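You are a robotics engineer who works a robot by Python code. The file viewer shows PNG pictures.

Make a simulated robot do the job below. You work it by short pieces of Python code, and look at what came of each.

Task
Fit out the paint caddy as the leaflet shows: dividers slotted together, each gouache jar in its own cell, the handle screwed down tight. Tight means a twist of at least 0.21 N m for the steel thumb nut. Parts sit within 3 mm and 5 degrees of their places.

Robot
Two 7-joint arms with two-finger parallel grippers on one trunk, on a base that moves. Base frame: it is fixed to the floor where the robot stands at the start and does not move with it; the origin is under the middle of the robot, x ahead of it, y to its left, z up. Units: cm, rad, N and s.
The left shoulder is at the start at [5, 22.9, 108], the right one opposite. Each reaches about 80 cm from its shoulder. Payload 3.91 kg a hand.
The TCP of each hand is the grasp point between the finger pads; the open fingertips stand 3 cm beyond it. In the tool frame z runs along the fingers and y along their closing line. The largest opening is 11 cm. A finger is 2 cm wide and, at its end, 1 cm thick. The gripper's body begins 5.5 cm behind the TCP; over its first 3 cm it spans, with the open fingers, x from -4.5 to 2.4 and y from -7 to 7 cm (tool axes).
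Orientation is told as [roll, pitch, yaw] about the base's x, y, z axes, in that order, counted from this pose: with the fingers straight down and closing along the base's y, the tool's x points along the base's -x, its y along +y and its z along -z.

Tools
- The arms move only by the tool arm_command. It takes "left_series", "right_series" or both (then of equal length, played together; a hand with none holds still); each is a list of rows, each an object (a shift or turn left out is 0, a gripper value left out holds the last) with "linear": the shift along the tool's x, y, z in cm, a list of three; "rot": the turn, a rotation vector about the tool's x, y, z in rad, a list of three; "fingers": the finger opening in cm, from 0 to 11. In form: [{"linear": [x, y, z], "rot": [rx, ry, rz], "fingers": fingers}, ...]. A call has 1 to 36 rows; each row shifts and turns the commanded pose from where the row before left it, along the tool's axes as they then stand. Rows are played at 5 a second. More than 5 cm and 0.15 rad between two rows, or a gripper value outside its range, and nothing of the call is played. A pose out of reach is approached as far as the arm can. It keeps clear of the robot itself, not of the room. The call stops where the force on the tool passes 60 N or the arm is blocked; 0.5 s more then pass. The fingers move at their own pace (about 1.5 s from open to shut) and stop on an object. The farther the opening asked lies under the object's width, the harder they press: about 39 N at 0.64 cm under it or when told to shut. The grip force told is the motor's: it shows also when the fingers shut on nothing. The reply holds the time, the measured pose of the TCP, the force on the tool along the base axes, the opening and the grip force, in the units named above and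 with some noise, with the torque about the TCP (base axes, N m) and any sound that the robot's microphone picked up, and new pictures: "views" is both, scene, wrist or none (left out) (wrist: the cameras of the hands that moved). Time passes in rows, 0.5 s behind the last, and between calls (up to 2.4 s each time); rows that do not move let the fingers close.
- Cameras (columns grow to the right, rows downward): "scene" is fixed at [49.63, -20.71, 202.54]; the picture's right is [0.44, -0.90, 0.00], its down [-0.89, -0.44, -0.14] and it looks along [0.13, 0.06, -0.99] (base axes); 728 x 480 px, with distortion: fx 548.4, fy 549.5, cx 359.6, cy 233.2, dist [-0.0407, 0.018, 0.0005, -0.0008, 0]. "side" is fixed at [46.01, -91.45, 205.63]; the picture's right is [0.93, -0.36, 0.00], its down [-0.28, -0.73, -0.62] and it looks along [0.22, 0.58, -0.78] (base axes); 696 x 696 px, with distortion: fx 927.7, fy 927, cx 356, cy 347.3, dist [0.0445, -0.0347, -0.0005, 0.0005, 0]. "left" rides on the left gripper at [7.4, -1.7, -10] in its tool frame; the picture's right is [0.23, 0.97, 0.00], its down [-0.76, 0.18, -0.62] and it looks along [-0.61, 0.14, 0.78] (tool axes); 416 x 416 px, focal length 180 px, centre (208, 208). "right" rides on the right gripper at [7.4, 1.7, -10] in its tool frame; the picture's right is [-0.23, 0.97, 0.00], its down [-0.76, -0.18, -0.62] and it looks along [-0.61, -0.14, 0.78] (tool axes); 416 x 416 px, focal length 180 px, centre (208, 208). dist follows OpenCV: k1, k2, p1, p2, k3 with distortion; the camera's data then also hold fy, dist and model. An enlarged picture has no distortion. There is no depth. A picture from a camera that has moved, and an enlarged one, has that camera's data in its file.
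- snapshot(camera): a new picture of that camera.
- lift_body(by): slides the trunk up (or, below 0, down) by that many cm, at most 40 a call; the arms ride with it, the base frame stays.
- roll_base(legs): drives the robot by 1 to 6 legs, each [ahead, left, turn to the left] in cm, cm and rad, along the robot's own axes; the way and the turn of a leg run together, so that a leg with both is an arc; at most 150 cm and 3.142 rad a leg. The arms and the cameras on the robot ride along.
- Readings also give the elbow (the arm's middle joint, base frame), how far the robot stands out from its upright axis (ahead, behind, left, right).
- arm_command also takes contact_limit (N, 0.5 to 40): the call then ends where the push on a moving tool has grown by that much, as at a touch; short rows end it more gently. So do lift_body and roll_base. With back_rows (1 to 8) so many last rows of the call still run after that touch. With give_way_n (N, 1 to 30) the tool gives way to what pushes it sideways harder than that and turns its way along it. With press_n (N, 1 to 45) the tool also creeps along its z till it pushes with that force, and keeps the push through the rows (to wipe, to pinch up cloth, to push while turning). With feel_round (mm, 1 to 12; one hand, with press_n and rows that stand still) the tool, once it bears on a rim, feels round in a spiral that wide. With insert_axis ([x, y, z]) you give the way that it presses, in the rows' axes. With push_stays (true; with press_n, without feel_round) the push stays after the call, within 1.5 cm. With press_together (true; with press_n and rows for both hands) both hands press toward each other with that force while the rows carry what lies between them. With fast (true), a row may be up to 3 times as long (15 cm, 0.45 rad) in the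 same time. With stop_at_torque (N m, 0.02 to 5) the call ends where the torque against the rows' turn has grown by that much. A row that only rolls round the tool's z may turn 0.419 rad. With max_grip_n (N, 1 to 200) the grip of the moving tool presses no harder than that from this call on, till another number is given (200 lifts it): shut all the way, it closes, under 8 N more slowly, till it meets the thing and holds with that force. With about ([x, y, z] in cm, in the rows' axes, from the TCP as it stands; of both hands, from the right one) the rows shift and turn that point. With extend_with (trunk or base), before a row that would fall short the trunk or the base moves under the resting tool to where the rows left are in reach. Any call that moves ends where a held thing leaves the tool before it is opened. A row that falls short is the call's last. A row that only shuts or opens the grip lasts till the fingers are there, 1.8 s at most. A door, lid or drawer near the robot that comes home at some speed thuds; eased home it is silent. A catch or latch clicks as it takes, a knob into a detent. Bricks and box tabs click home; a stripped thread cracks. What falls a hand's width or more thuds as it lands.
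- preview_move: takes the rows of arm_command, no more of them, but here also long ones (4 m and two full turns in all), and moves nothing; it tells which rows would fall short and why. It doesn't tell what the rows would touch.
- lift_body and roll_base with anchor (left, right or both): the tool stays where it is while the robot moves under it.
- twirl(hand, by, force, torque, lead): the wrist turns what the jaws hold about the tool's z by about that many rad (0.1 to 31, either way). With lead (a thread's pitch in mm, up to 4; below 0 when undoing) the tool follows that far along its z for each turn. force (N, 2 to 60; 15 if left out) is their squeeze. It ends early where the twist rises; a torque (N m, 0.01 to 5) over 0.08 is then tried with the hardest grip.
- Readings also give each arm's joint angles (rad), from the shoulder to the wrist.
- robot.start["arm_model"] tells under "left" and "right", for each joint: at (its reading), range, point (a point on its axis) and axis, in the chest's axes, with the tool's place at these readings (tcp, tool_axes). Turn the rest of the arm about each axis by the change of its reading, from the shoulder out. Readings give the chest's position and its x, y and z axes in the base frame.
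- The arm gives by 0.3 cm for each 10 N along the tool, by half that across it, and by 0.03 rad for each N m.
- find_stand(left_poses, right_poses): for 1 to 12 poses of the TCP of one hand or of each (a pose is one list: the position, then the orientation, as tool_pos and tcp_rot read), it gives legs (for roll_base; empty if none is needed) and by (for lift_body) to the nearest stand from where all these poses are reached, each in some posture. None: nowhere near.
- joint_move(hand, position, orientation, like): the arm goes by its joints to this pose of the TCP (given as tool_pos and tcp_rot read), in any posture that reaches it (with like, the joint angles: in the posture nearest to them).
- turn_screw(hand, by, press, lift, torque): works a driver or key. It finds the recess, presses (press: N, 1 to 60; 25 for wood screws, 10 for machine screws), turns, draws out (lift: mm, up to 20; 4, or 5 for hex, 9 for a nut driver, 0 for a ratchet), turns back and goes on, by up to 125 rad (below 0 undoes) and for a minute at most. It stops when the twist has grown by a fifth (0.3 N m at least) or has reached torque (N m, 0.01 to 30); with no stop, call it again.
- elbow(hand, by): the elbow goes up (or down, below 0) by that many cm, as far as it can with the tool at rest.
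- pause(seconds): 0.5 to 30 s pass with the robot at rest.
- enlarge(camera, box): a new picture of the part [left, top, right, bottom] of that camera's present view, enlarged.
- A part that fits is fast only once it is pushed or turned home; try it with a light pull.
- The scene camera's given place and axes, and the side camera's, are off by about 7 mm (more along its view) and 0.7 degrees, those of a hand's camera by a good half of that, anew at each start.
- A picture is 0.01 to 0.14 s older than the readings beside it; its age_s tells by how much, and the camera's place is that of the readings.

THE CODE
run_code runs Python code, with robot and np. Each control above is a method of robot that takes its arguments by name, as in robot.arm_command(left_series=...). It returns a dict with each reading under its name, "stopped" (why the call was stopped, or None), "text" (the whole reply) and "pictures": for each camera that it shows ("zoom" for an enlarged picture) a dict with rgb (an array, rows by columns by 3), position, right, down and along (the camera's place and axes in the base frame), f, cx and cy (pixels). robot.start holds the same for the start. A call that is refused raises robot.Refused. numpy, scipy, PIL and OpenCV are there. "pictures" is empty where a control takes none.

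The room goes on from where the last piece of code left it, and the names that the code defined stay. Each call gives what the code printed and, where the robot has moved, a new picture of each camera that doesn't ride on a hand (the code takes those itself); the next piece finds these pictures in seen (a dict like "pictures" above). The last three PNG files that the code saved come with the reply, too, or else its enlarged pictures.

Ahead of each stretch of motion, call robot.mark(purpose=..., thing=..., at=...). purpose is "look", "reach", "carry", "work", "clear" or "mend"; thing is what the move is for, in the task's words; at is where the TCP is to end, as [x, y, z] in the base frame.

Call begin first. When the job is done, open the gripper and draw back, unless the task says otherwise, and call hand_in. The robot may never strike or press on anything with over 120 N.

Request:
begin()

```text
The code runs in /workdir/runs/start0.
time: 0.0
left_tool_pos: [51.56, 17.13, 120.4]
left_tcp_rot: [0.0, -0.003, 0.0]
left_force: [-0.4, 0.4, -0.3]
left_torque: [0.0, 0.0, 0.0]
left_width: 11.0
left_grip_force: 0.0
left_joint angles: [2.213, 0.347, -1.688, 0.922, -1.134, 2.011, -2.505]
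left_elbow: [29.02, 31.56, 125.67]
right_tool_pos: [32.52, -13.45, 120.65]
right_tcp_rot: [0.001, 0.0, -0.002]
right_force: [0.5, 1.1, -0.2]
right_torque: [0.06, 0.03, -0.03]
right_width: 11.0
right_grip_force: 0.1
right_joint angles: [2.285, 0.606, -1.386, 1.71, -0.841, 2.011, -1.808]
right_elbow: [24.7, -38.96, 125.92]
trunk travel left (down, up): [-30.0, 20.3]
robot x, y, heading: [0.23, -0.15, 0.001]
stands out: [56.4, 29.5, 38.1, 45.4]
chest position: [0.01, 0.01, 108.04]
chest axes: [[1.0, 0.0, 0.0], [0.0, 1.0, 0.0], [0.0, 0.0, 1.0]]
at 0 s; pictures: scene, side
```

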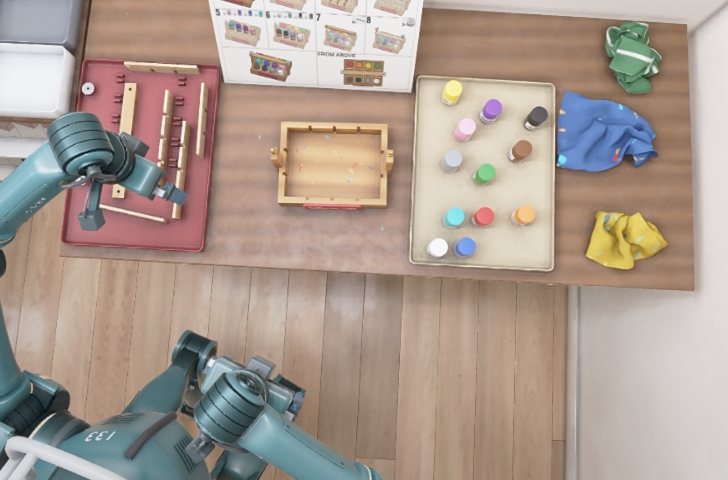

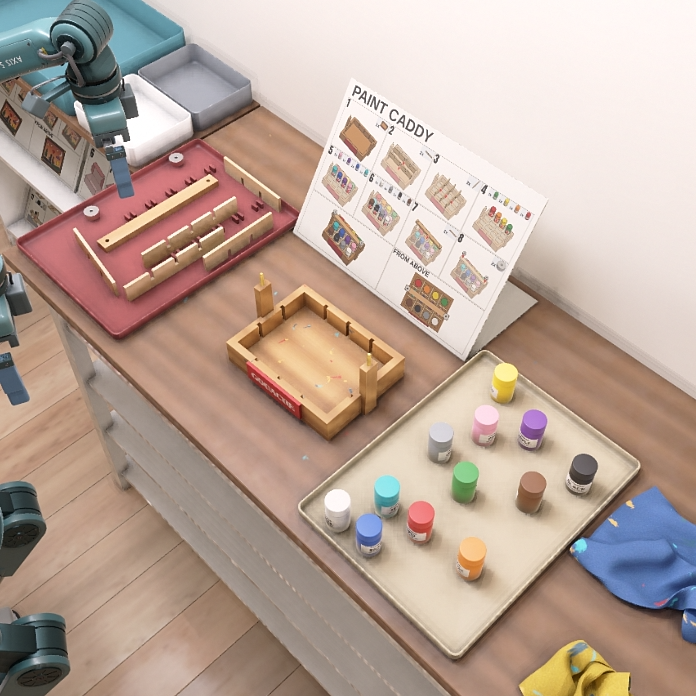

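```python
import os
from PIL import Image
print(robot.start.keys())
print(robot.start['arm_model'])
def sv(name,rgb): Image.fromarray(np.asarray(rgb).astype(np.uint8)).save(name)
r=robot.enlarge(camera='side',box=[290,70,560,360])
print(r.keys(), {k:v for k,v in r['pictures']['zoom'].items() if k!='rgb'}, r['pictures']['zoom']['rgb'].shape)
sv('leaf.png',r['pictures']['zoom']['rgb'])
r=robot.enlarge(camera='side',box=[10,110,310,350])
sv('parts.png',r['pictures']['zoom']['rgb'])
r=robot.enlarge(camera='side',box=[215,255,415,455])
sv('caddy.png',r['pictures']['zoom']['rgb'])
```

```text
dict_keys(['stopped', 'text', 'time', 'left_tool_pos', 'left_tcp_rot', 'left_force', 'left_torque', 'left_width', 'left_grip_force', 'left_joint angles', 'left_elbow', 'right_tool_pos', 'right_tcp_rot', 'right_force', 'right_torque', 'right_width', 'right_grip_force', 'right_joint angles', 'right_elbow', 'trunk travel left (down, up)', 'robot x, y, heading', 'stands out', 'chest position', 'chest axes', 'pictures', 'arm_model'])
{'left': {'at': [2.2136, 0.34697, -1.68843, 0.92118, -1.13499, 2.00992, -2.50507], 'range': [[-1.15192, 2.96706], [-0.40143, 2.56563], [-2.56563, 2.56563], [0.03491, 2.51327], [-2.86234, 2.86234], [-2.00713, 2.00713], [-3.00197, 3.00197]], 'point': [[5.0, 16.46, 0.0], [5.0, 22.9, 0.0], [12.0, 26.06, 5.24], [29.02, 31.57, 17.69], [36.78, 28.08, 22.56], [51.6, 17.11, 31.28], [51.62, 17.11, 25.78]], 'axis': [[0.0, -1.0, 0.0], [-0.5994, 0.0, 0.8004], [-0.7527, -0.3401, -0.5637], [0.5633, 0.1103, -0.8188], [-0.7266, 0.538, -0.4274], [0.5944, 0.8042, 0.0018], [-0.003, 0.0, 1.0]], 'slides': [False, False, False, False, False, False, False], 'tcp': [51.66, 17.11, 12.28], 'tool_axes': [[-1.0, -0.0001, -0.003], [-0.0001, 1.0, 0.0], [0.003, 0.0, -1.0]]}, 'right': {'at': [2.28499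, 0.60598, -1.38632, 1.71095, -0.84055, 2.00992, -1.80851], 'range': [[-1.15192, 2.96706], [-0.40143, 2.56563], [-2.56563, 2.56563], [0.03491, 2.51327], [-2.86234, 2.86234], [-2.00713, 2.00713], [-3.00197, 3.00197]], 'point': [[5.0, -16.46, 0.0], [5.0, -22.9, 0.0], [10.78, -28.2, 5.01], [24.86, -38.94, 17.7], [28.22, -31.4, 22.99], [32.57, -13.45, 31.66], [32.57, -13.45, 26.16]], 'axis': [[0.0, -1.0, 0.0], [0.6551, 0.0, -0.7556], [0.621, -0.5696, 0.5384], [-0.7229, -0.1507, 0.6743], [0.2132, 0.8797, 0.4251], [-0.9719, 0.2355, 0.0], [0.0, -0.0001, -1.0]], 'slides': [False, False, False, False, False, False, False], 'tcp': [32.57, -13.45, 12.66], 'tool_axes': [[-1.0, -0.0001, 0.0], [-0.0001, 1.0, -0.0001], [0.0, -0.0001, -1.0]]}}
dict_keys(['stopped', 'text', '2.41 times; it has an f, cx and cy of its own', 'pictures']) {'position': array([ 46.01, -91.45, 205.63]), 'right': array([ 0.9336, -0.3583,  0.    ]), 'down': array([-0.2798, -0.7292, -0.6245]), 'along': array([ 0.2238,  0.5831, -0.781 ]), 'f': 2233.5, 'cx': 182.3, 'cy': 665.2, 'age_s': 0.039} (696, 696, 3)
at 0 s; pictures: leaf.png, parts.png, caddy.png
```

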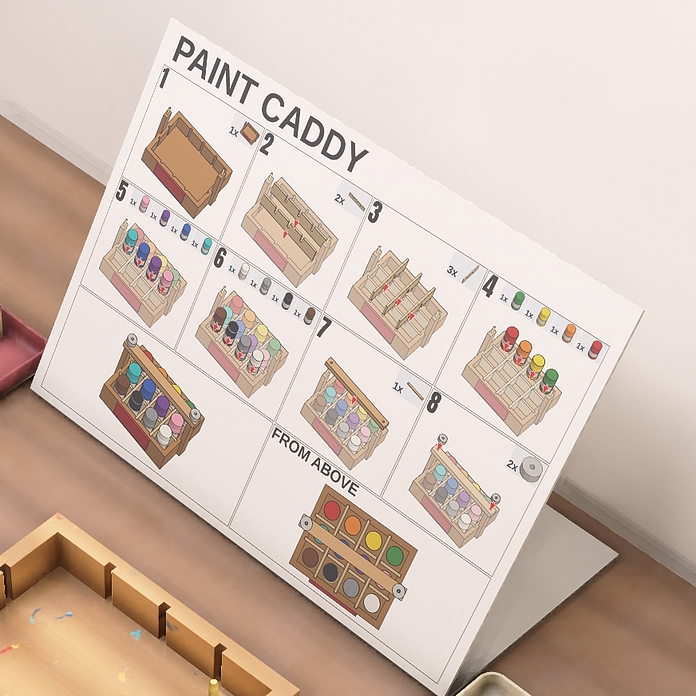

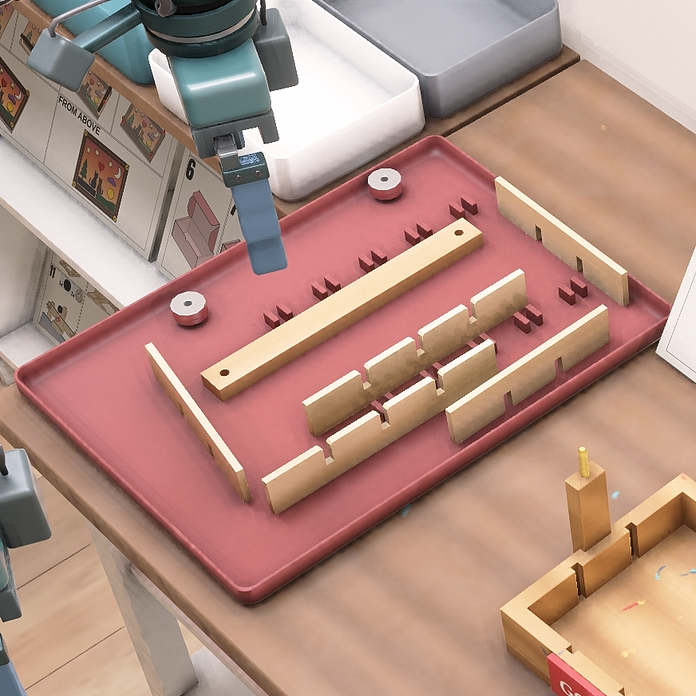

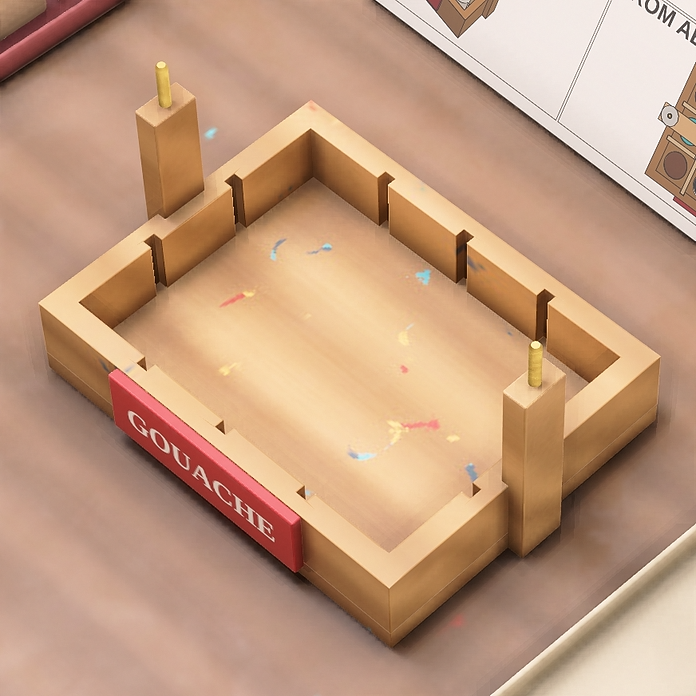

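```python
def zoom(cam,box,name=None):
    r=robot.enlarge(camera=cam,box=box); p=r['pictures']['zoom']
    if name: sv(name,p['rgb'])
    return p
zoom('side',[325,90,441,206],'a.png');zoom('side',[420,145,536,261],'b.png');zoom('side',[310,140,426,256],'c.png')
```

```text
at 0 s; pictures: a.png, b.png, c.png
```

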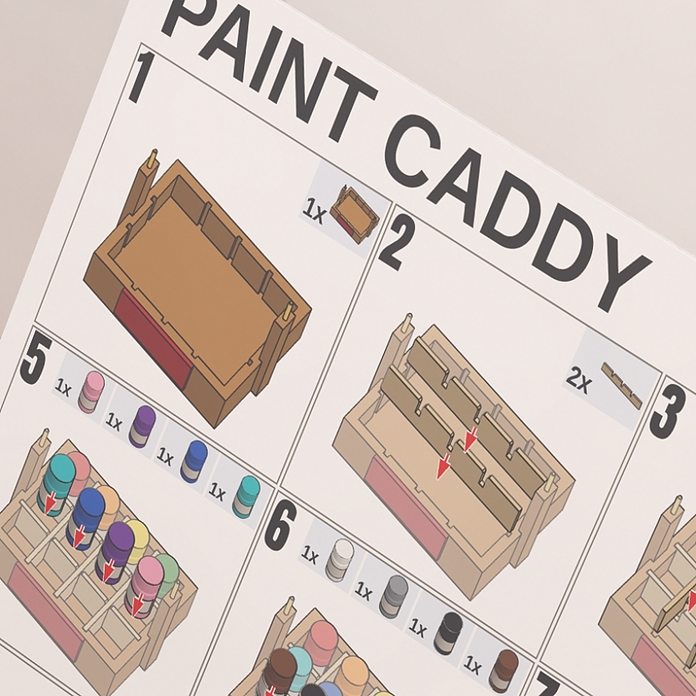

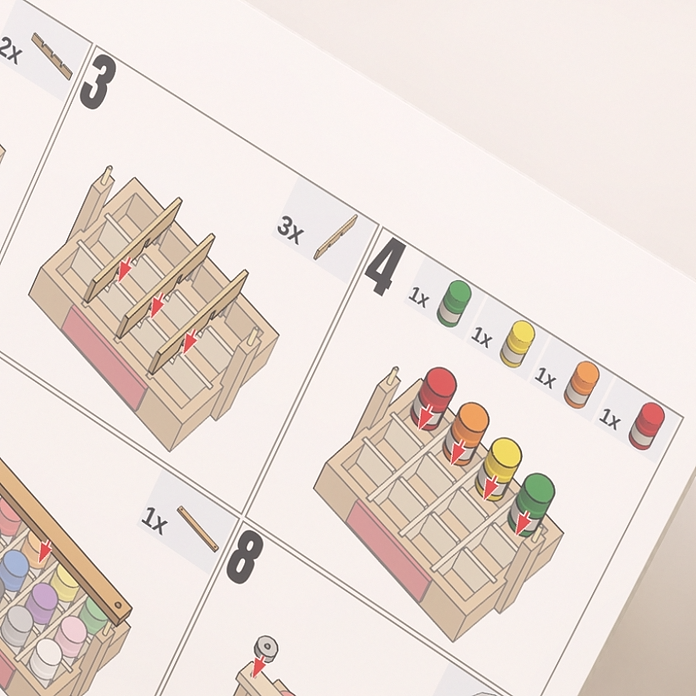

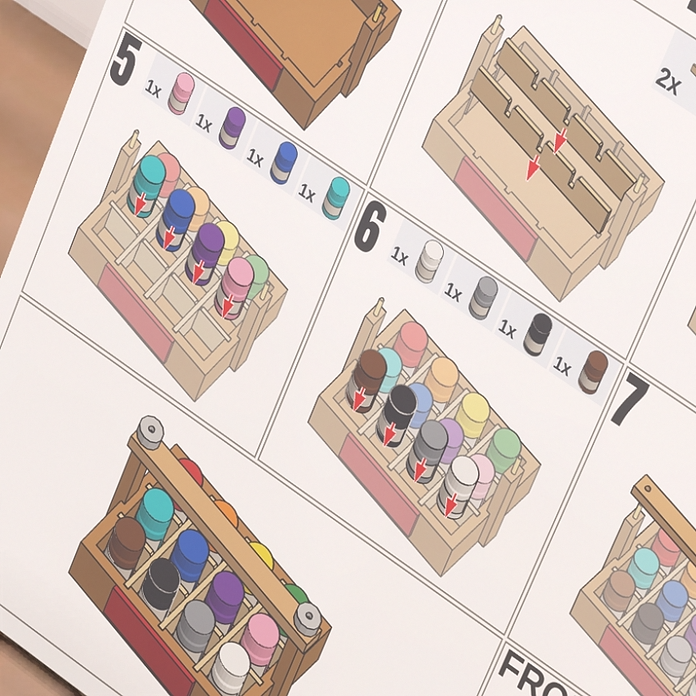

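```python
zoom('side',[385,225,501,341],'a.png');zoom('side',[305,180,421,296],'b.png');zoom('side',[310,345,620,655],'c.png')
```

```text
at 0 s; pictures: a.png, b.png, c.png
```

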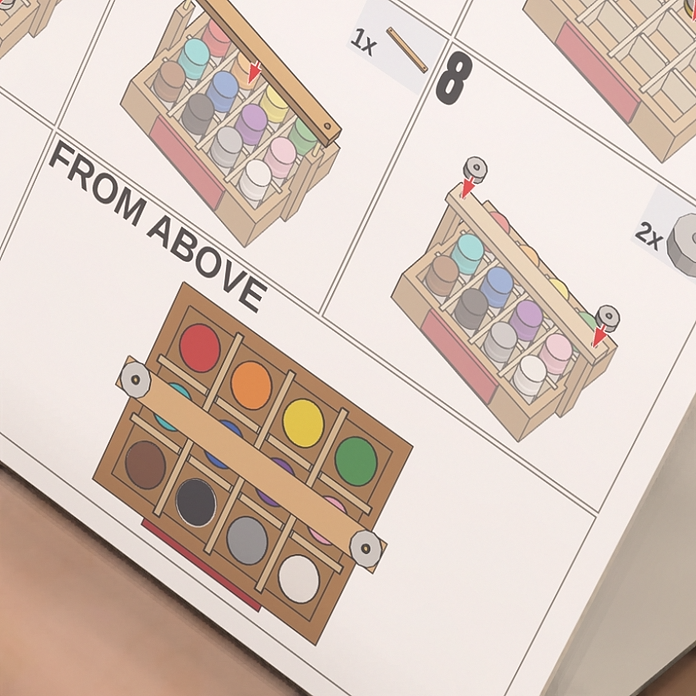

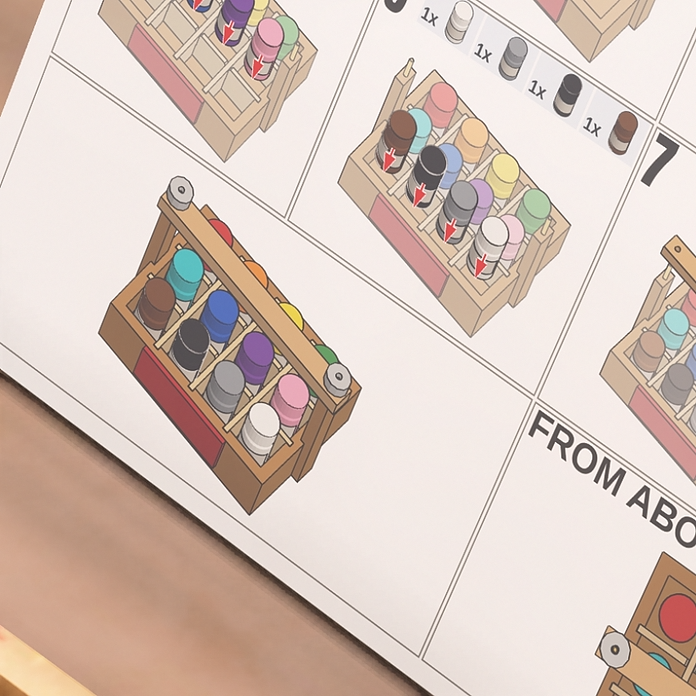

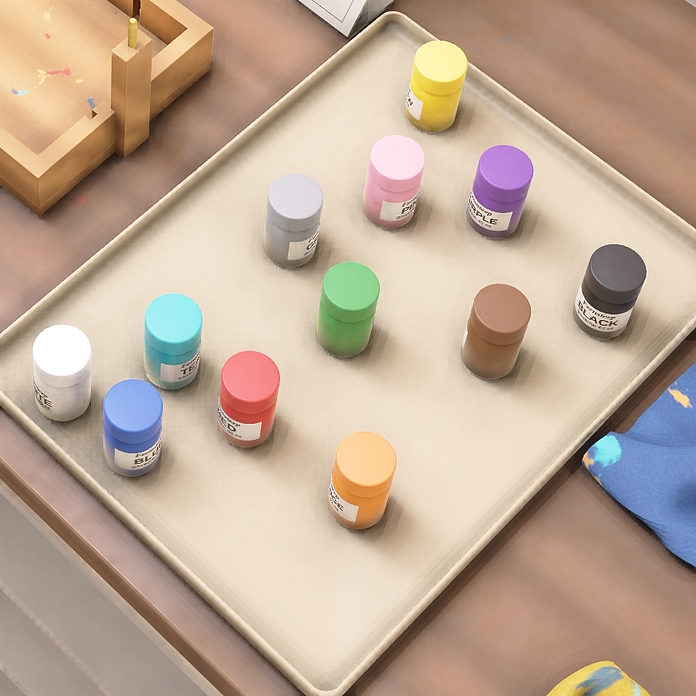

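```python
zoom('scene',[50,45,250,260],'a.png');zoom('scene',[260,100,410,225],'b.png');zoom('scene',[205,0,425,100],'c.png')
```

```text
at 0 s; pictures: a.png, b.png, c.png
```

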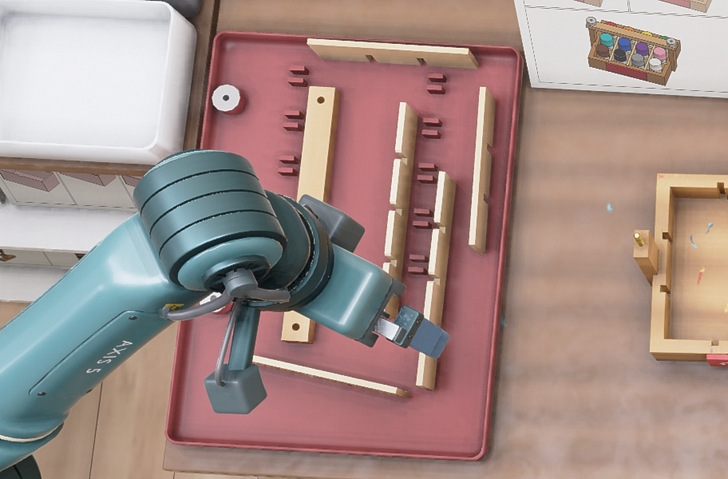

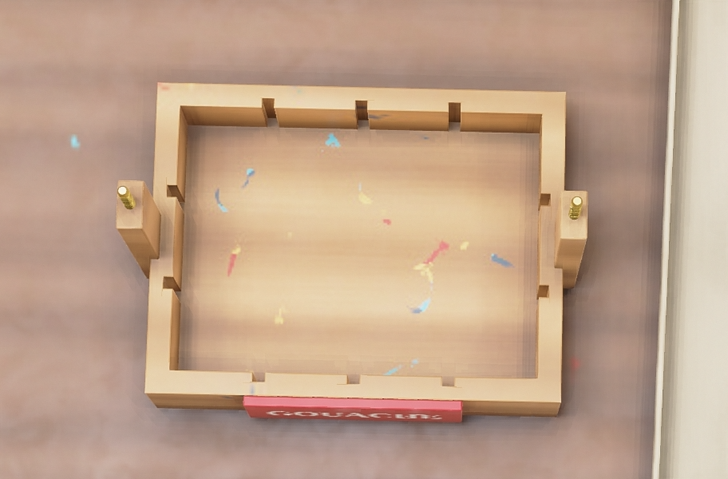

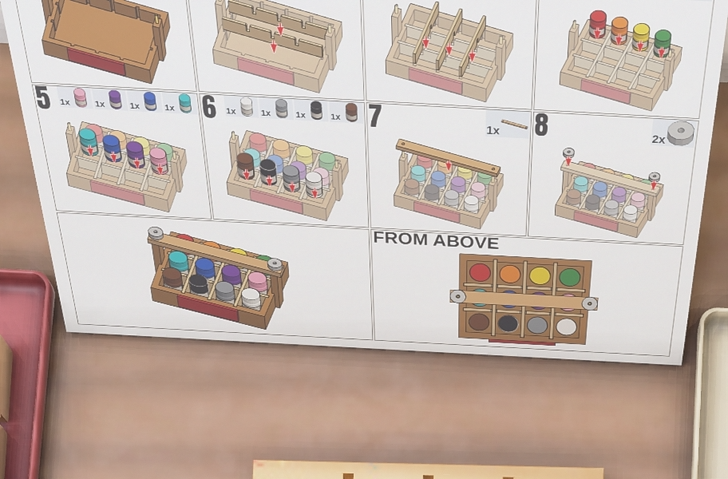

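```python
for c in ['left','right']:
    r=robot.snapshot(camera=c); p=r['pictures'][c]; print(c,{k:v for k,v in p.items() if k!='rgb'})
    sv(c+'.png',np.array(Image.fromarray(p['rgb']).resize((832,832),Image.LANCZOS)))
for c in ['scene','side']:
    print(c,{k:v for k,v in robot.start['pictures'][c].items() if k!='rgb'})
```

```text
left {'position': array([ 44.13,  15.4 , 130.28]), 'right': array([-0.2279,  0.9737, -0.0013]), 'down': array([0.7591, 0.1786, 0.626 ]), 'along': array([ 0.6097,  0.1416, -0.7798]), 'f': 180.1, 'cx': 208.0, 'cy': 208.0, 'age_s': 0.045}
right {'position': array([ 25.43, -11.82, 130.74]), 'right': array([ 0.2284,  0.9736, -0.0012]), 'down': array([ 0.7616, -0.1779,  0.6232]), 'along': array([ 0.6065, -0.1432, -0.7821]), 'f': 180.1, 'cx': 208.0, 'cy': 208.0, 'age_s': 0.053}
scene {'position': array([ 49.63, -20.71, 202.54]), 'right': array([ 0.4444, -0.8959,  0.    ]), 'down': array([-0.8866, -0.4398, -0.1434]), 'along': array([ 0.1285,  0.0637, -0.9897]), 'f': 548.4, 'cx': 359.6, 'cy': 233.2, 'fy': 549.5, 'dist': array([-0.0407,  0.018 ,  0.0005, -0.0008,  0.    ]), 'model': 'radial', 'age_s': 0.076}
side {'position': array([ 46.01, -91.45, 205.63]), 'right': array([ 0.9336, -0.3583,  0.    ]), 'down': array([-0.2798, -0.7292, -0.6245]), 'along': array([ 0.2238,  0.5831, -0.781 ]), 'f': 927.7, 'cx': 356.0, 'cy': 347.3, 'fy': 927.0, 'dist': array([ 0.0445, -0.0347, -0.0005,  0.0005,  0.    ]), 'model': 'radial', 'age_s': 0.039}
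at 0 s; pictures: left.png, right.png
```

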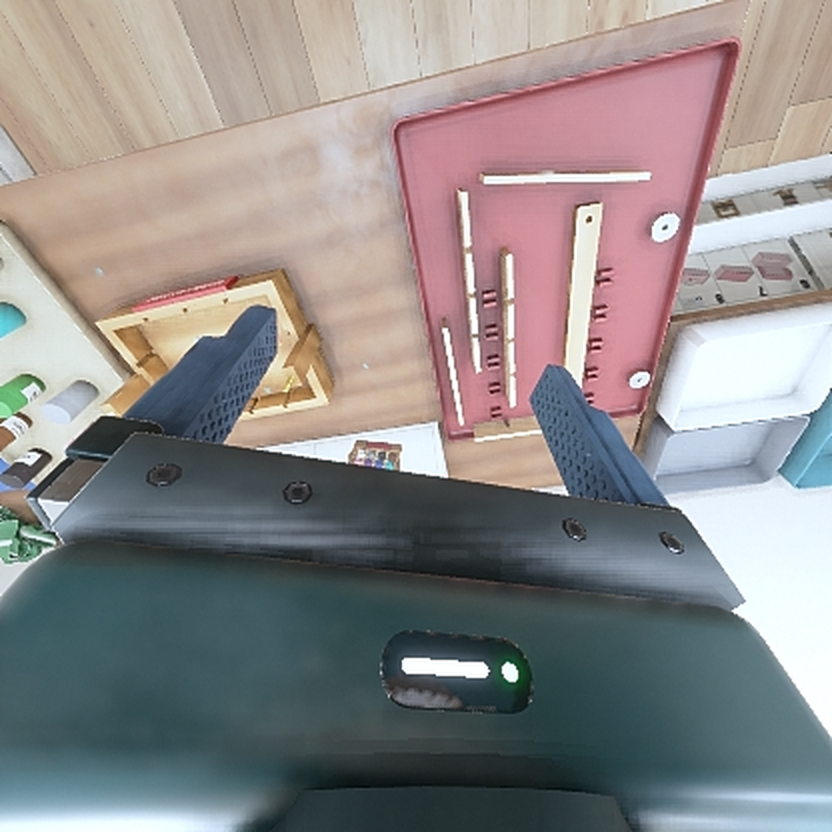

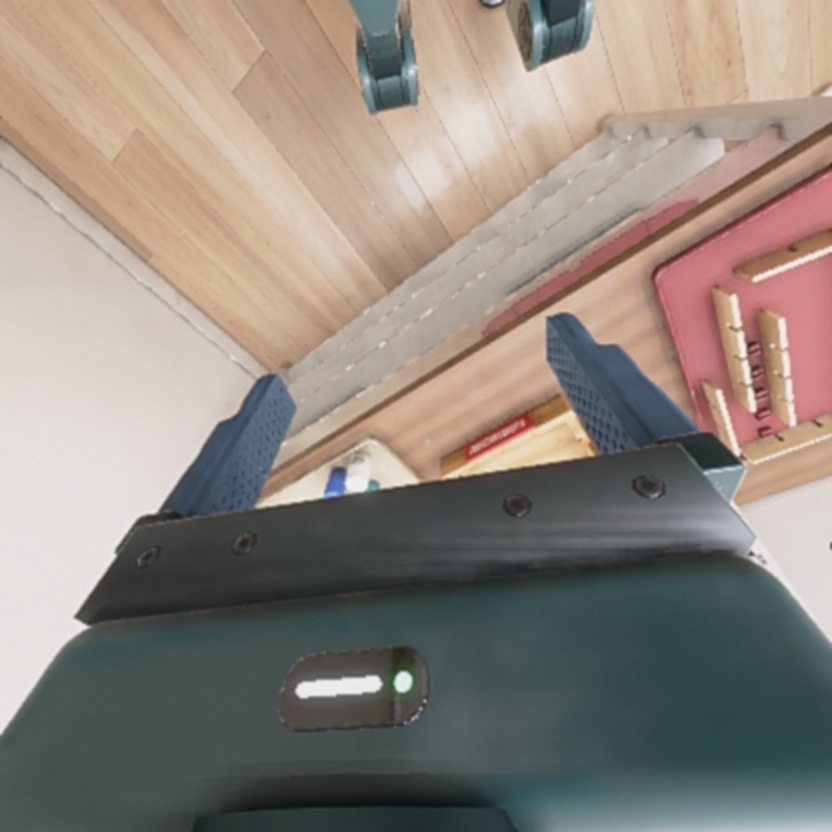

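```python
import cv2
from scipy.optimize import least_squares
from scipy.spatial.transform import Rotation as Rot
np.set_printoptions(precision=3,suppress=True,linewidth=150)
def ray(p,uv):
    u,v=uv
    if 'dist' in p and p.get('dist') is not None:
        K=np.array([[p['f'],0,p['cx']],[0,p.get('fy',p['f']),p['cy']],[0,0,1]])
        x,y=cv2.undistortPoints(np.array([[[u,v]]],float),K,np.array(p['dist'])).ravel()
    else: x,y=(u-p['cx'])/p['f'],(v-p['cy'])/p['f']
    d=np.array(p['right'])*x+np.array(p['down'])*y+np.array(p['along'])
    return np.array(p['position'],float),d/np.linalg.norm(d)
def proj(p,X):
    X=np.asarray(X,float); d=X-np.array(p['position'])
    x=d@np.array(p['right']);y=d@np.array(p['down']);z=d@np.array(p['along'])
    x=x/z;y=y/z
    if 'dist' in p and p.get('dist') is not None:
        k1,k2,p1,p2,k3=p['dist'];r2=x*x+y*y;k=1+k1*r2+k2*r2*r2
        x,y=x*k+2*p1*x*y+p2*(r2+2*x*x),y*k+p1*(r2+2*y*y)+2*p2*x*y
    return np.stack([p['f']*x+p['cx'],p.get('fy',p['f'])*y+p['cy']],-1)
def tri(obs):
    A=np.zeros((3,3));b=np.zeros(3);rs=[ray(p,uv) for p,uv in obs]
    for o,d in rs:
        M=np.eye(3)-np.outer(d,d);A+=M;b+=M@o
    X=np.linalg.solve(A,b)
    return X,[float(np.linalg.norm(np.cross(X-o,d))) for o,d in rs]
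def onz(p,uv,z):
    o,d=ray(p,uv);return o+d*(z-o[2])/d[2]
Zs_c=zoom('scene',[260,100,410,225]);Zd_c=zoom('side',[215,255,415,455])
Zs_p=zoom('scene',[50,45,250,260]);Zd_p=zoom('side',[10,110,310,350])
pts={'BL':((157,83),(309,100)),'BR':((566,92),(661,357)),'FR':((561,403),(390,588)),'FL':((145,392),(38,304)),
'studL':((122,190),(162,64)),'studR':((577,201),(536,345))}
for k,(a,b) in pts.items(): print(k,*tri([(Zs_c,a),(Zd_c,b)]))
pts={'nut1':((226,97),(384,179)),'hole_far':((320,100),(458,233)),'hole_near':((296,326),(224,373)),'longA_far':((403,102),(521,271)),'longB_far':((443,172),(492,341)),'longB_near':((423,386),(265,480)),'shC_far':((484,87),(605,307)),'shC_near':((475,245),(449,410)),'shD_l':((308,42),(498,178)),'shD_r':((468,51),(626,273))}
for k,(a,b) in pts.items(): print(k,*tri([(Zs_p,a),(Zd_p,b)]))
```

```text
BL [77.594 12.81  88.092] [1.2184502497897642, 1.2184502497897949]
BR [87.517 -8.199 88.029] [1.1440561982036355, 1.1440561982036148]
FR [ 71.379 -15.777  87.816] [1.0666248741400772, 1.0666248741400877]
FL [61.533  5.288 87.676] [1.1961260135925285, 1.1961260135925271]
studL [69.474  9.087 97.331] [1.0683352309687018, 1.0683352309687044]
studR [ 79.469 -12.275  97.285] [1.0210236697041302, 1.0210236697040969]
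nut1 [65.954 57.189 84.612] [1.381518879529637, 1.381518879529649]
hole_far [70.037 48.495 84.403] [1.3381412749969628, 1.3381412749969792]
hole_near [48.371 39.101 84.127] [1.3274958955590088, 1.3274958955590004]
longA_far [73.12  39.48  86.816] [1.3325180201343645, 1.33251802013434]
longB_far [68.582 32.313 86.926] [1.2273049091315706, 1.2273049091315584]
longB_near [48.8   23.479 87.364] [1.2102220314052659, 1.210222031405276]
shC_far [78.091 32.817 87.058] [1.3059349961875257, 1.305934996187536]
shC_near [63.369 25.663 87.437] [1.210687159576471, 1.2106871595764712]
shD_l [74.475 51.177 86.887] [1.2615254006780958, 1.2615254006781045]
shD_r [80.851 36.178 86.899] [1.2288732167769414, 1.2288732167769383]
at 0 s; pictures: 017_zoom.png, 018_zoom.png, 019_zoom.png
```

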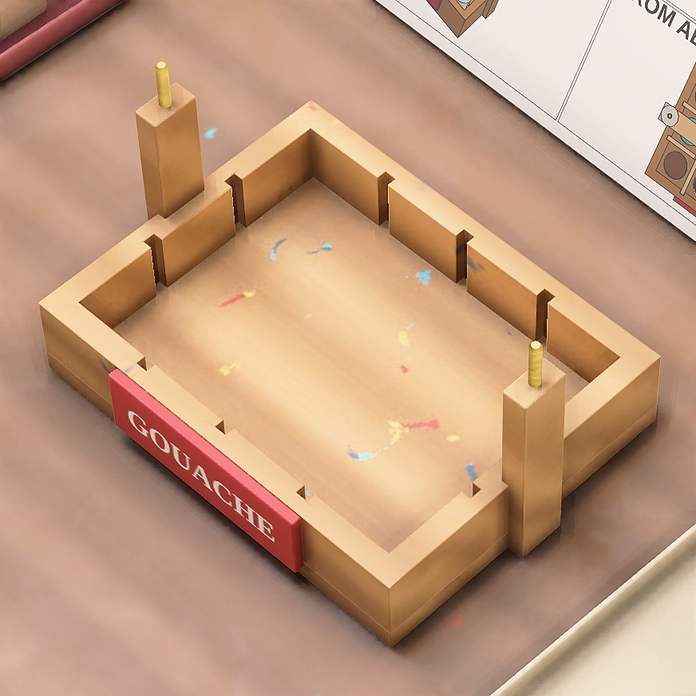

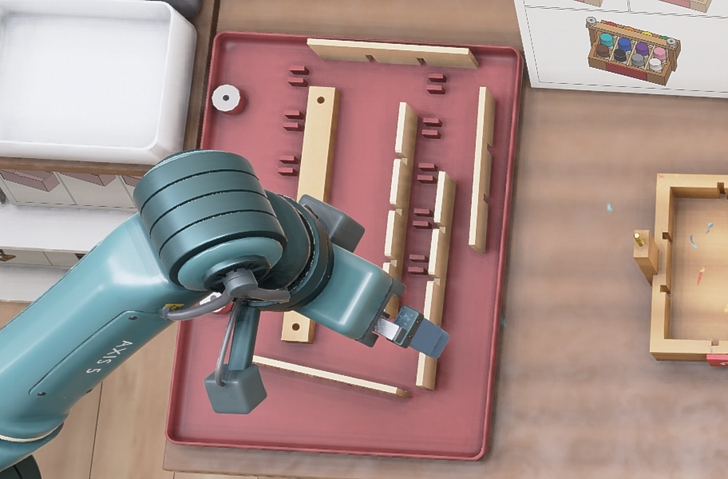

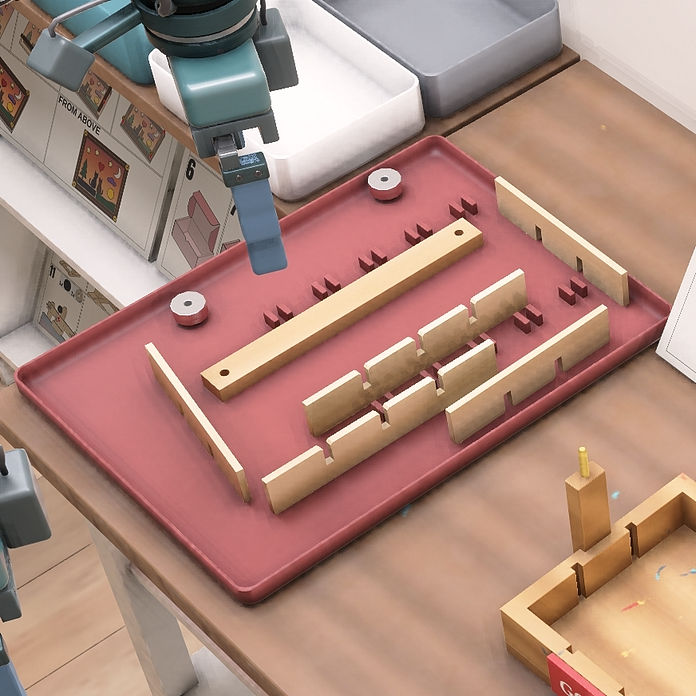

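```python
def R_of(rpy):
    R0=np.diag([-1.,1,-1])
    return Rot.from_euler('xyz',rpy).as_matrix()@R0
S0=robot.start
def tool(r,h): return np.array(r[h+'_tool_pos'],float),R_of(r[h+'_tcp_rot'])
print(R_of(S0['left_tcp_rot']))
SC=S0['pictures']['scene'];SD=S0['pictures']['side']
for h in ['left','right']:
    P,R=tool(S0,h)
    for s in (-1,1):
        X=P+R@np.array([0,s*6,3]);print(h,s,X,proj(SC,X),proj(SD,X))
def zat(cam,uv,name=None,k=6):
    W,H={'scene':(728,480),'side':(696,696),'left':(416,416),'right':(416,416)}[cam]
    w,h=W/k,H/k
    l=float(np.clip(uv[0]-w/2,0,W-w));t=float(np.clip(uv[1]-h/2,0,H-h))
    return zoom(cam,[int(round(l)),int(round(t)),int(round(l))+int(round(w)),int(round(t))+int(round(h))],name)
Fs_l=zat('scene',(160,180),'a.png');Fd_l=zat('side',(115,155),'b.png');Fd_r=zat('side',(20,360),'c.png')
```

```text
[[-1.     0.     0.003]
 [ 0.     1.     0.   ]
 [-0.003  0.    -1.   ]]
left -1 [ 51.569  11.13  117.4  ] [184.876 211.   ] [129.947 195.113]
left 1 [ 51.569  23.13  117.4  ] [119.887 178.31 ] [111.999 143.199]
right -1 [ 32.508 -19.447 117.644] [301.261 412.302] [ 23.607 401.048]
right 1 [ 32.532  -7.447 117.656] [230.83  375.567] [  8.992 326.563]
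at 0 s; pictures: a.png, b.png, c.png
```

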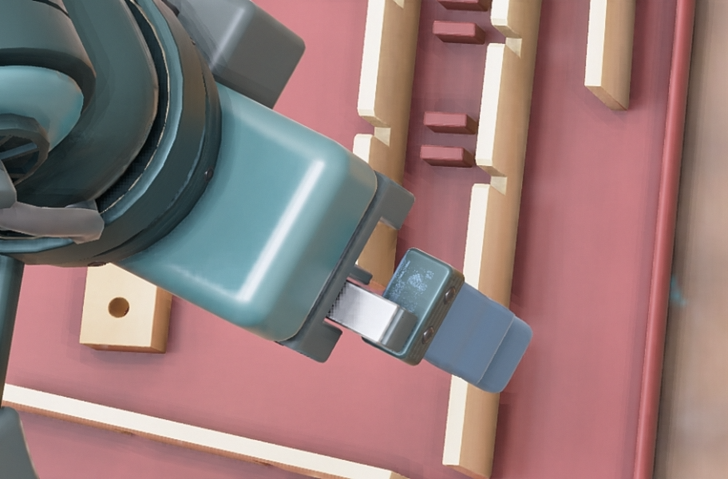

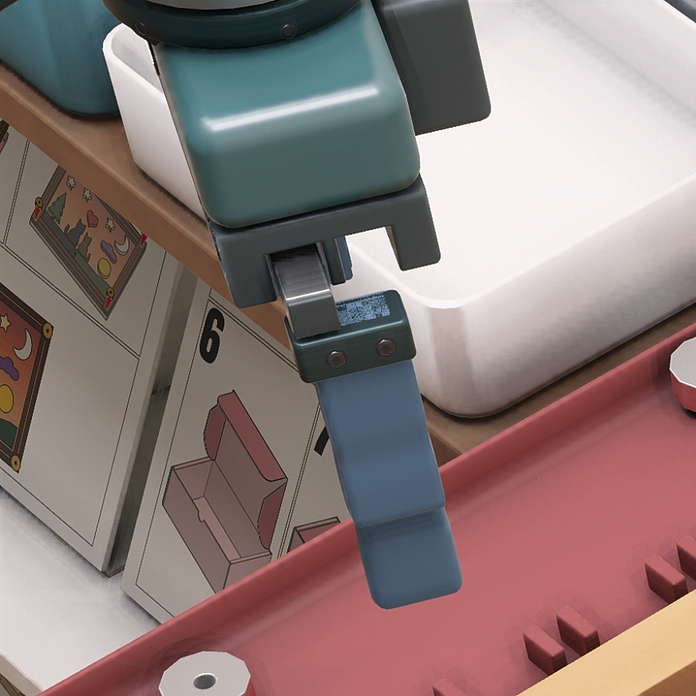

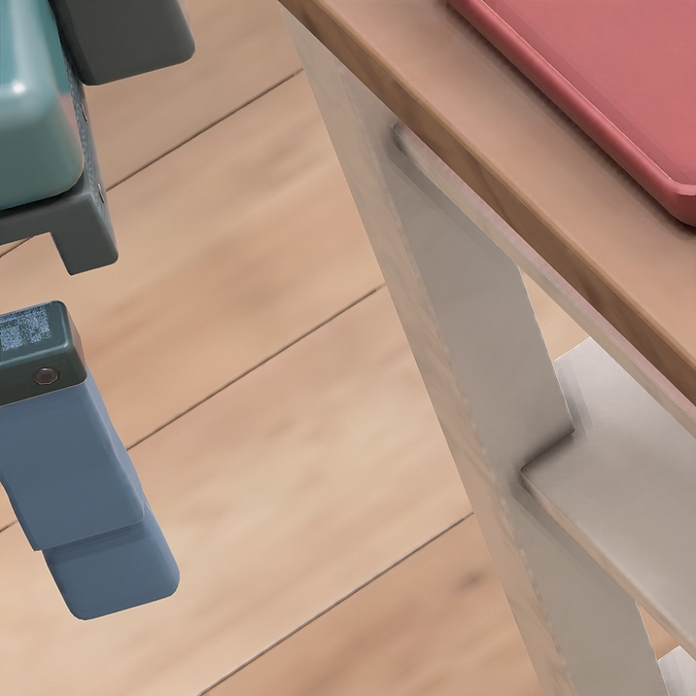

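```python
Fs_r=zat('scene',(270,390),'a.png')
Wl_p=zoom('left',[190,50,360,220],'b.png')
Wl_c=zoom('left',[40,110,180,250],'c.png')
```

```text
at 0 s; pictures: a.png, b.png, c.png
```

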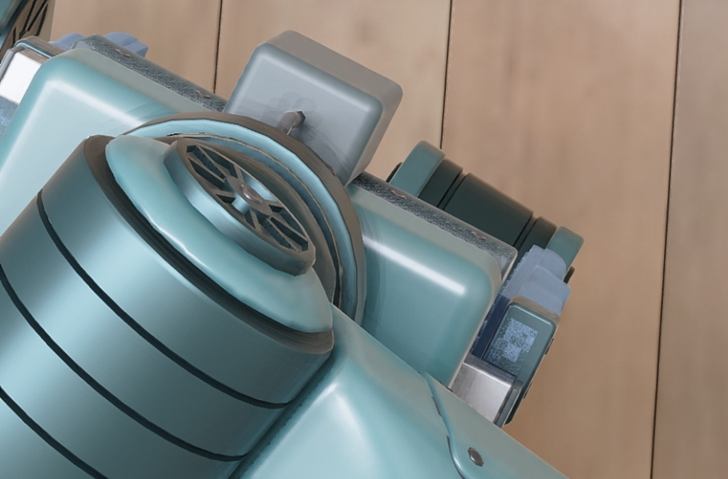

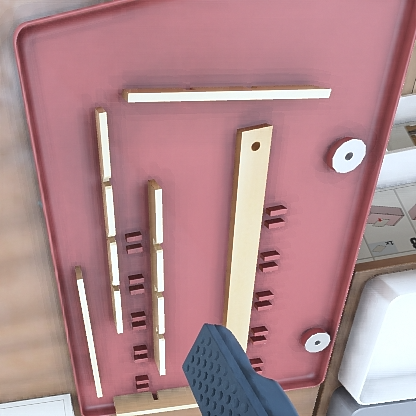

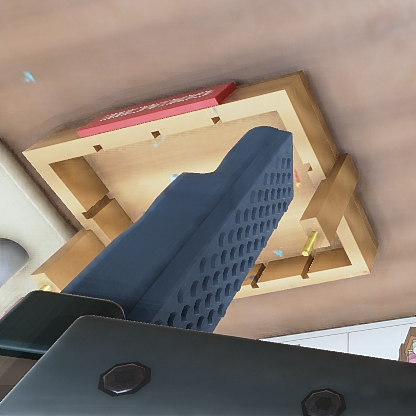

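```python
for c in ['left','right']:
    for i in range(4):
        r=robot.snapshot(camera=c);p=r['pictures'][c];print(c,p['position'],p['right'],p['along'])
print(r.keys(), r['text'])
print(S0['text'])
for uv in [(60,256),(694,290),(688,22),(410,262),(553,270),(555,85),(417,75),(62,242),(203,250),(220,66),(84,60),(225,83),(411,92)]: print(uv,onz(SC,uv,83))
```

```text
left [ 44.13  15.4  130.28] [-0.228  0.974 -0.001] [ 0.61   0.142 -0.78 ]
left [ 44.13  15.4  130.28] [-0.228  0.974 -0.001] [ 0.61   0.142 -0.78 ]
left [ 44.13  15.4  130.28] [-0.228  0.974 -0.001] [ 0.61   0.142 -0.78 ]
left [ 44.13  15.4  130.28] [-0.228  0.974 -0.001] [ 0.61   0.142 -0.78 ]
right [ 25.43 -11.82 130.74] [ 0.228  0.974 -0.001] [ 0.607 -0.143 -0.782]
right [ 25.43 -11.82 130.74] [ 0.228  0.974 -0.001] [ 0.607 -0.143 -0.782]
right [ 25.43 -11.82 130.74] [ 0.228  0.974 -0.001] [ 0.607 -0.143 -0.782]
right [ 25.43 -11.82 130.74] [ 0.228  0.974 -0.001] [ 0.607 -0.143 -0.782]
dict_keys(['stopped', 'text', 'taken', 'pictures']) taken
time: 0.0
left_tool_pos: [51.56, 17.13, 120.4]
left_tcp_rot: [0.0, -0.003, 0.0]
left_force: [-0.4, 0.4, -0.3]
left_torque: [0.0, 0.0, 0.0]
left_width: 11.0
left_grip_force: 0.0
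left_joint angles: [2.213, 0.347, -1.688, 0.922, -1.134, 2.011, -2.505]
left_elbow: [29.02, 31.56, 125.67]
right_tool_pos: [32.52, -13.45, 120.65]
right_tcp_rot: [0.001, 0.0, -0.002]
right_force: [0.5, 1.1, -0.2]
right_torque: [0.06, 0.03, -0.03]
right_width: 11.0
right_grip_force: 0.1
right_joint angles: [2.285, 0.606, -1.386, 1.71, -0.841, 2.011, -1.808]
right_elbow: [24.7, -38.96, 125.92]
trunk travel left (down, up): [-30.0, 20.3]
robot x, y, heading: [0.23, -0.15, 0.001]
stands out: [56.4, 29.5, 38.1, 45.4]
chest position: [0.01, 0.01, 108.04]
chest axes: [[1.0, 0.0, 0.0], [0.0, 1.0, 0.0], [0.0, 0.0, 1.0]]
(60, 256) [31.189 44.052 83.   ]
(694, 290) [ 86.6   -84.571  83.   ]
(688, 22) [145.257 -60.492  83.   ]
(410, 262) [ 64.36  -25.715  83.   ]
(553, 270) [ 76.722 -54.643  83.   ]
(555, 85) [116.207 -38.15   83.   ]
(417, 75) [104.04   -8.528  83.   ]
(62, 242) [34.07  45.252 83.   ]
(203, 250) [46.519 16.173 83.   ]
(220, 66) [85.804 33.342 83.   ]
(84, 60) [73.132 62.8   83.   ]
(225, 83) [82.658 30.296 83.   ]
(411, 92) [99.687 -9.066 83.   ]
at 0 s; pictures: none, as the robot has not moved
```

```python
Ds1=zat('side',(275,320),'a.png');Ds2=zat('side',(355,385),'b.png');Ss1=zat('scene',(333,165),'c.png',k=5.2)
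```

```text
at 0 s; pictures: a.png, b.png, c.png
```

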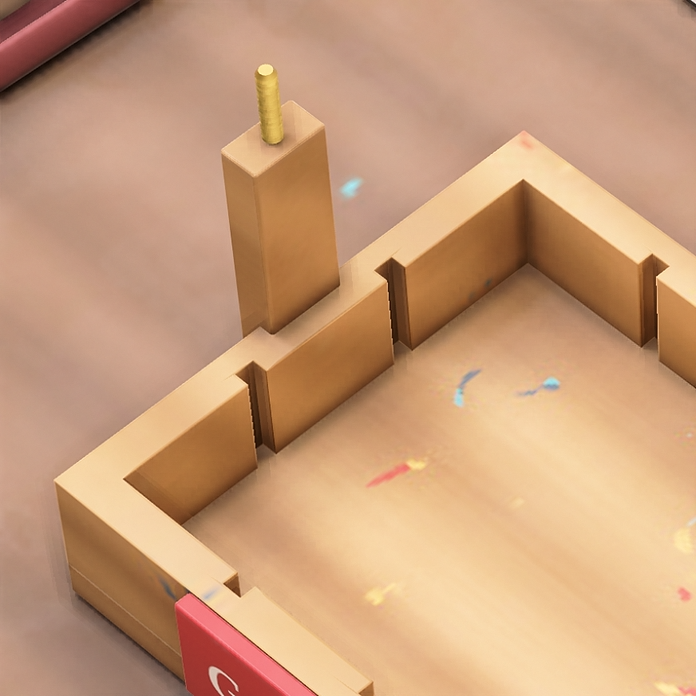

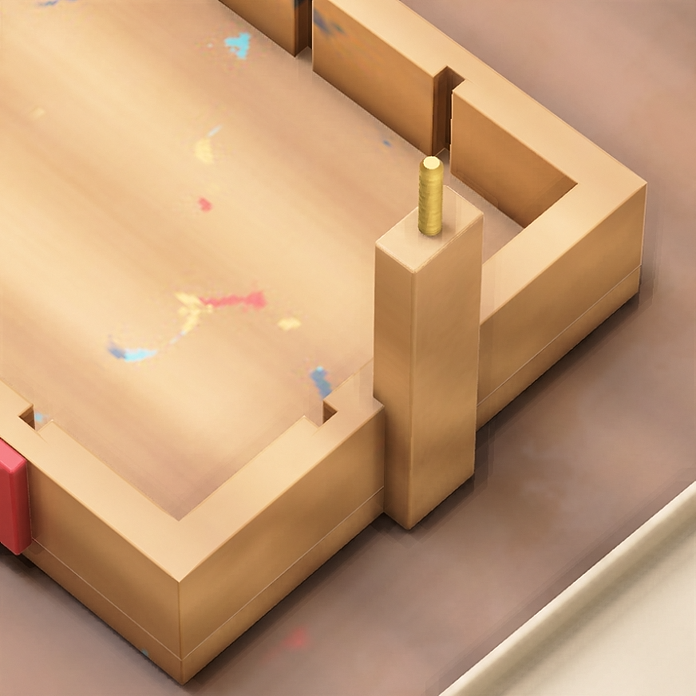

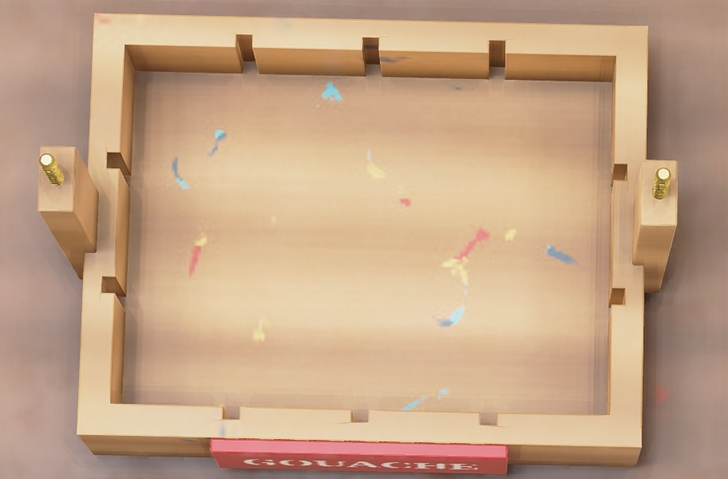

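```python
Dp1=zat('side',(180,250),'a.png');Dp2=zat('side',(230,205),'b.png');Dp3=zat('side',(105,245),'c.png')
```

```text
at 0 s; pictures: a.png, b.png, c.png
```

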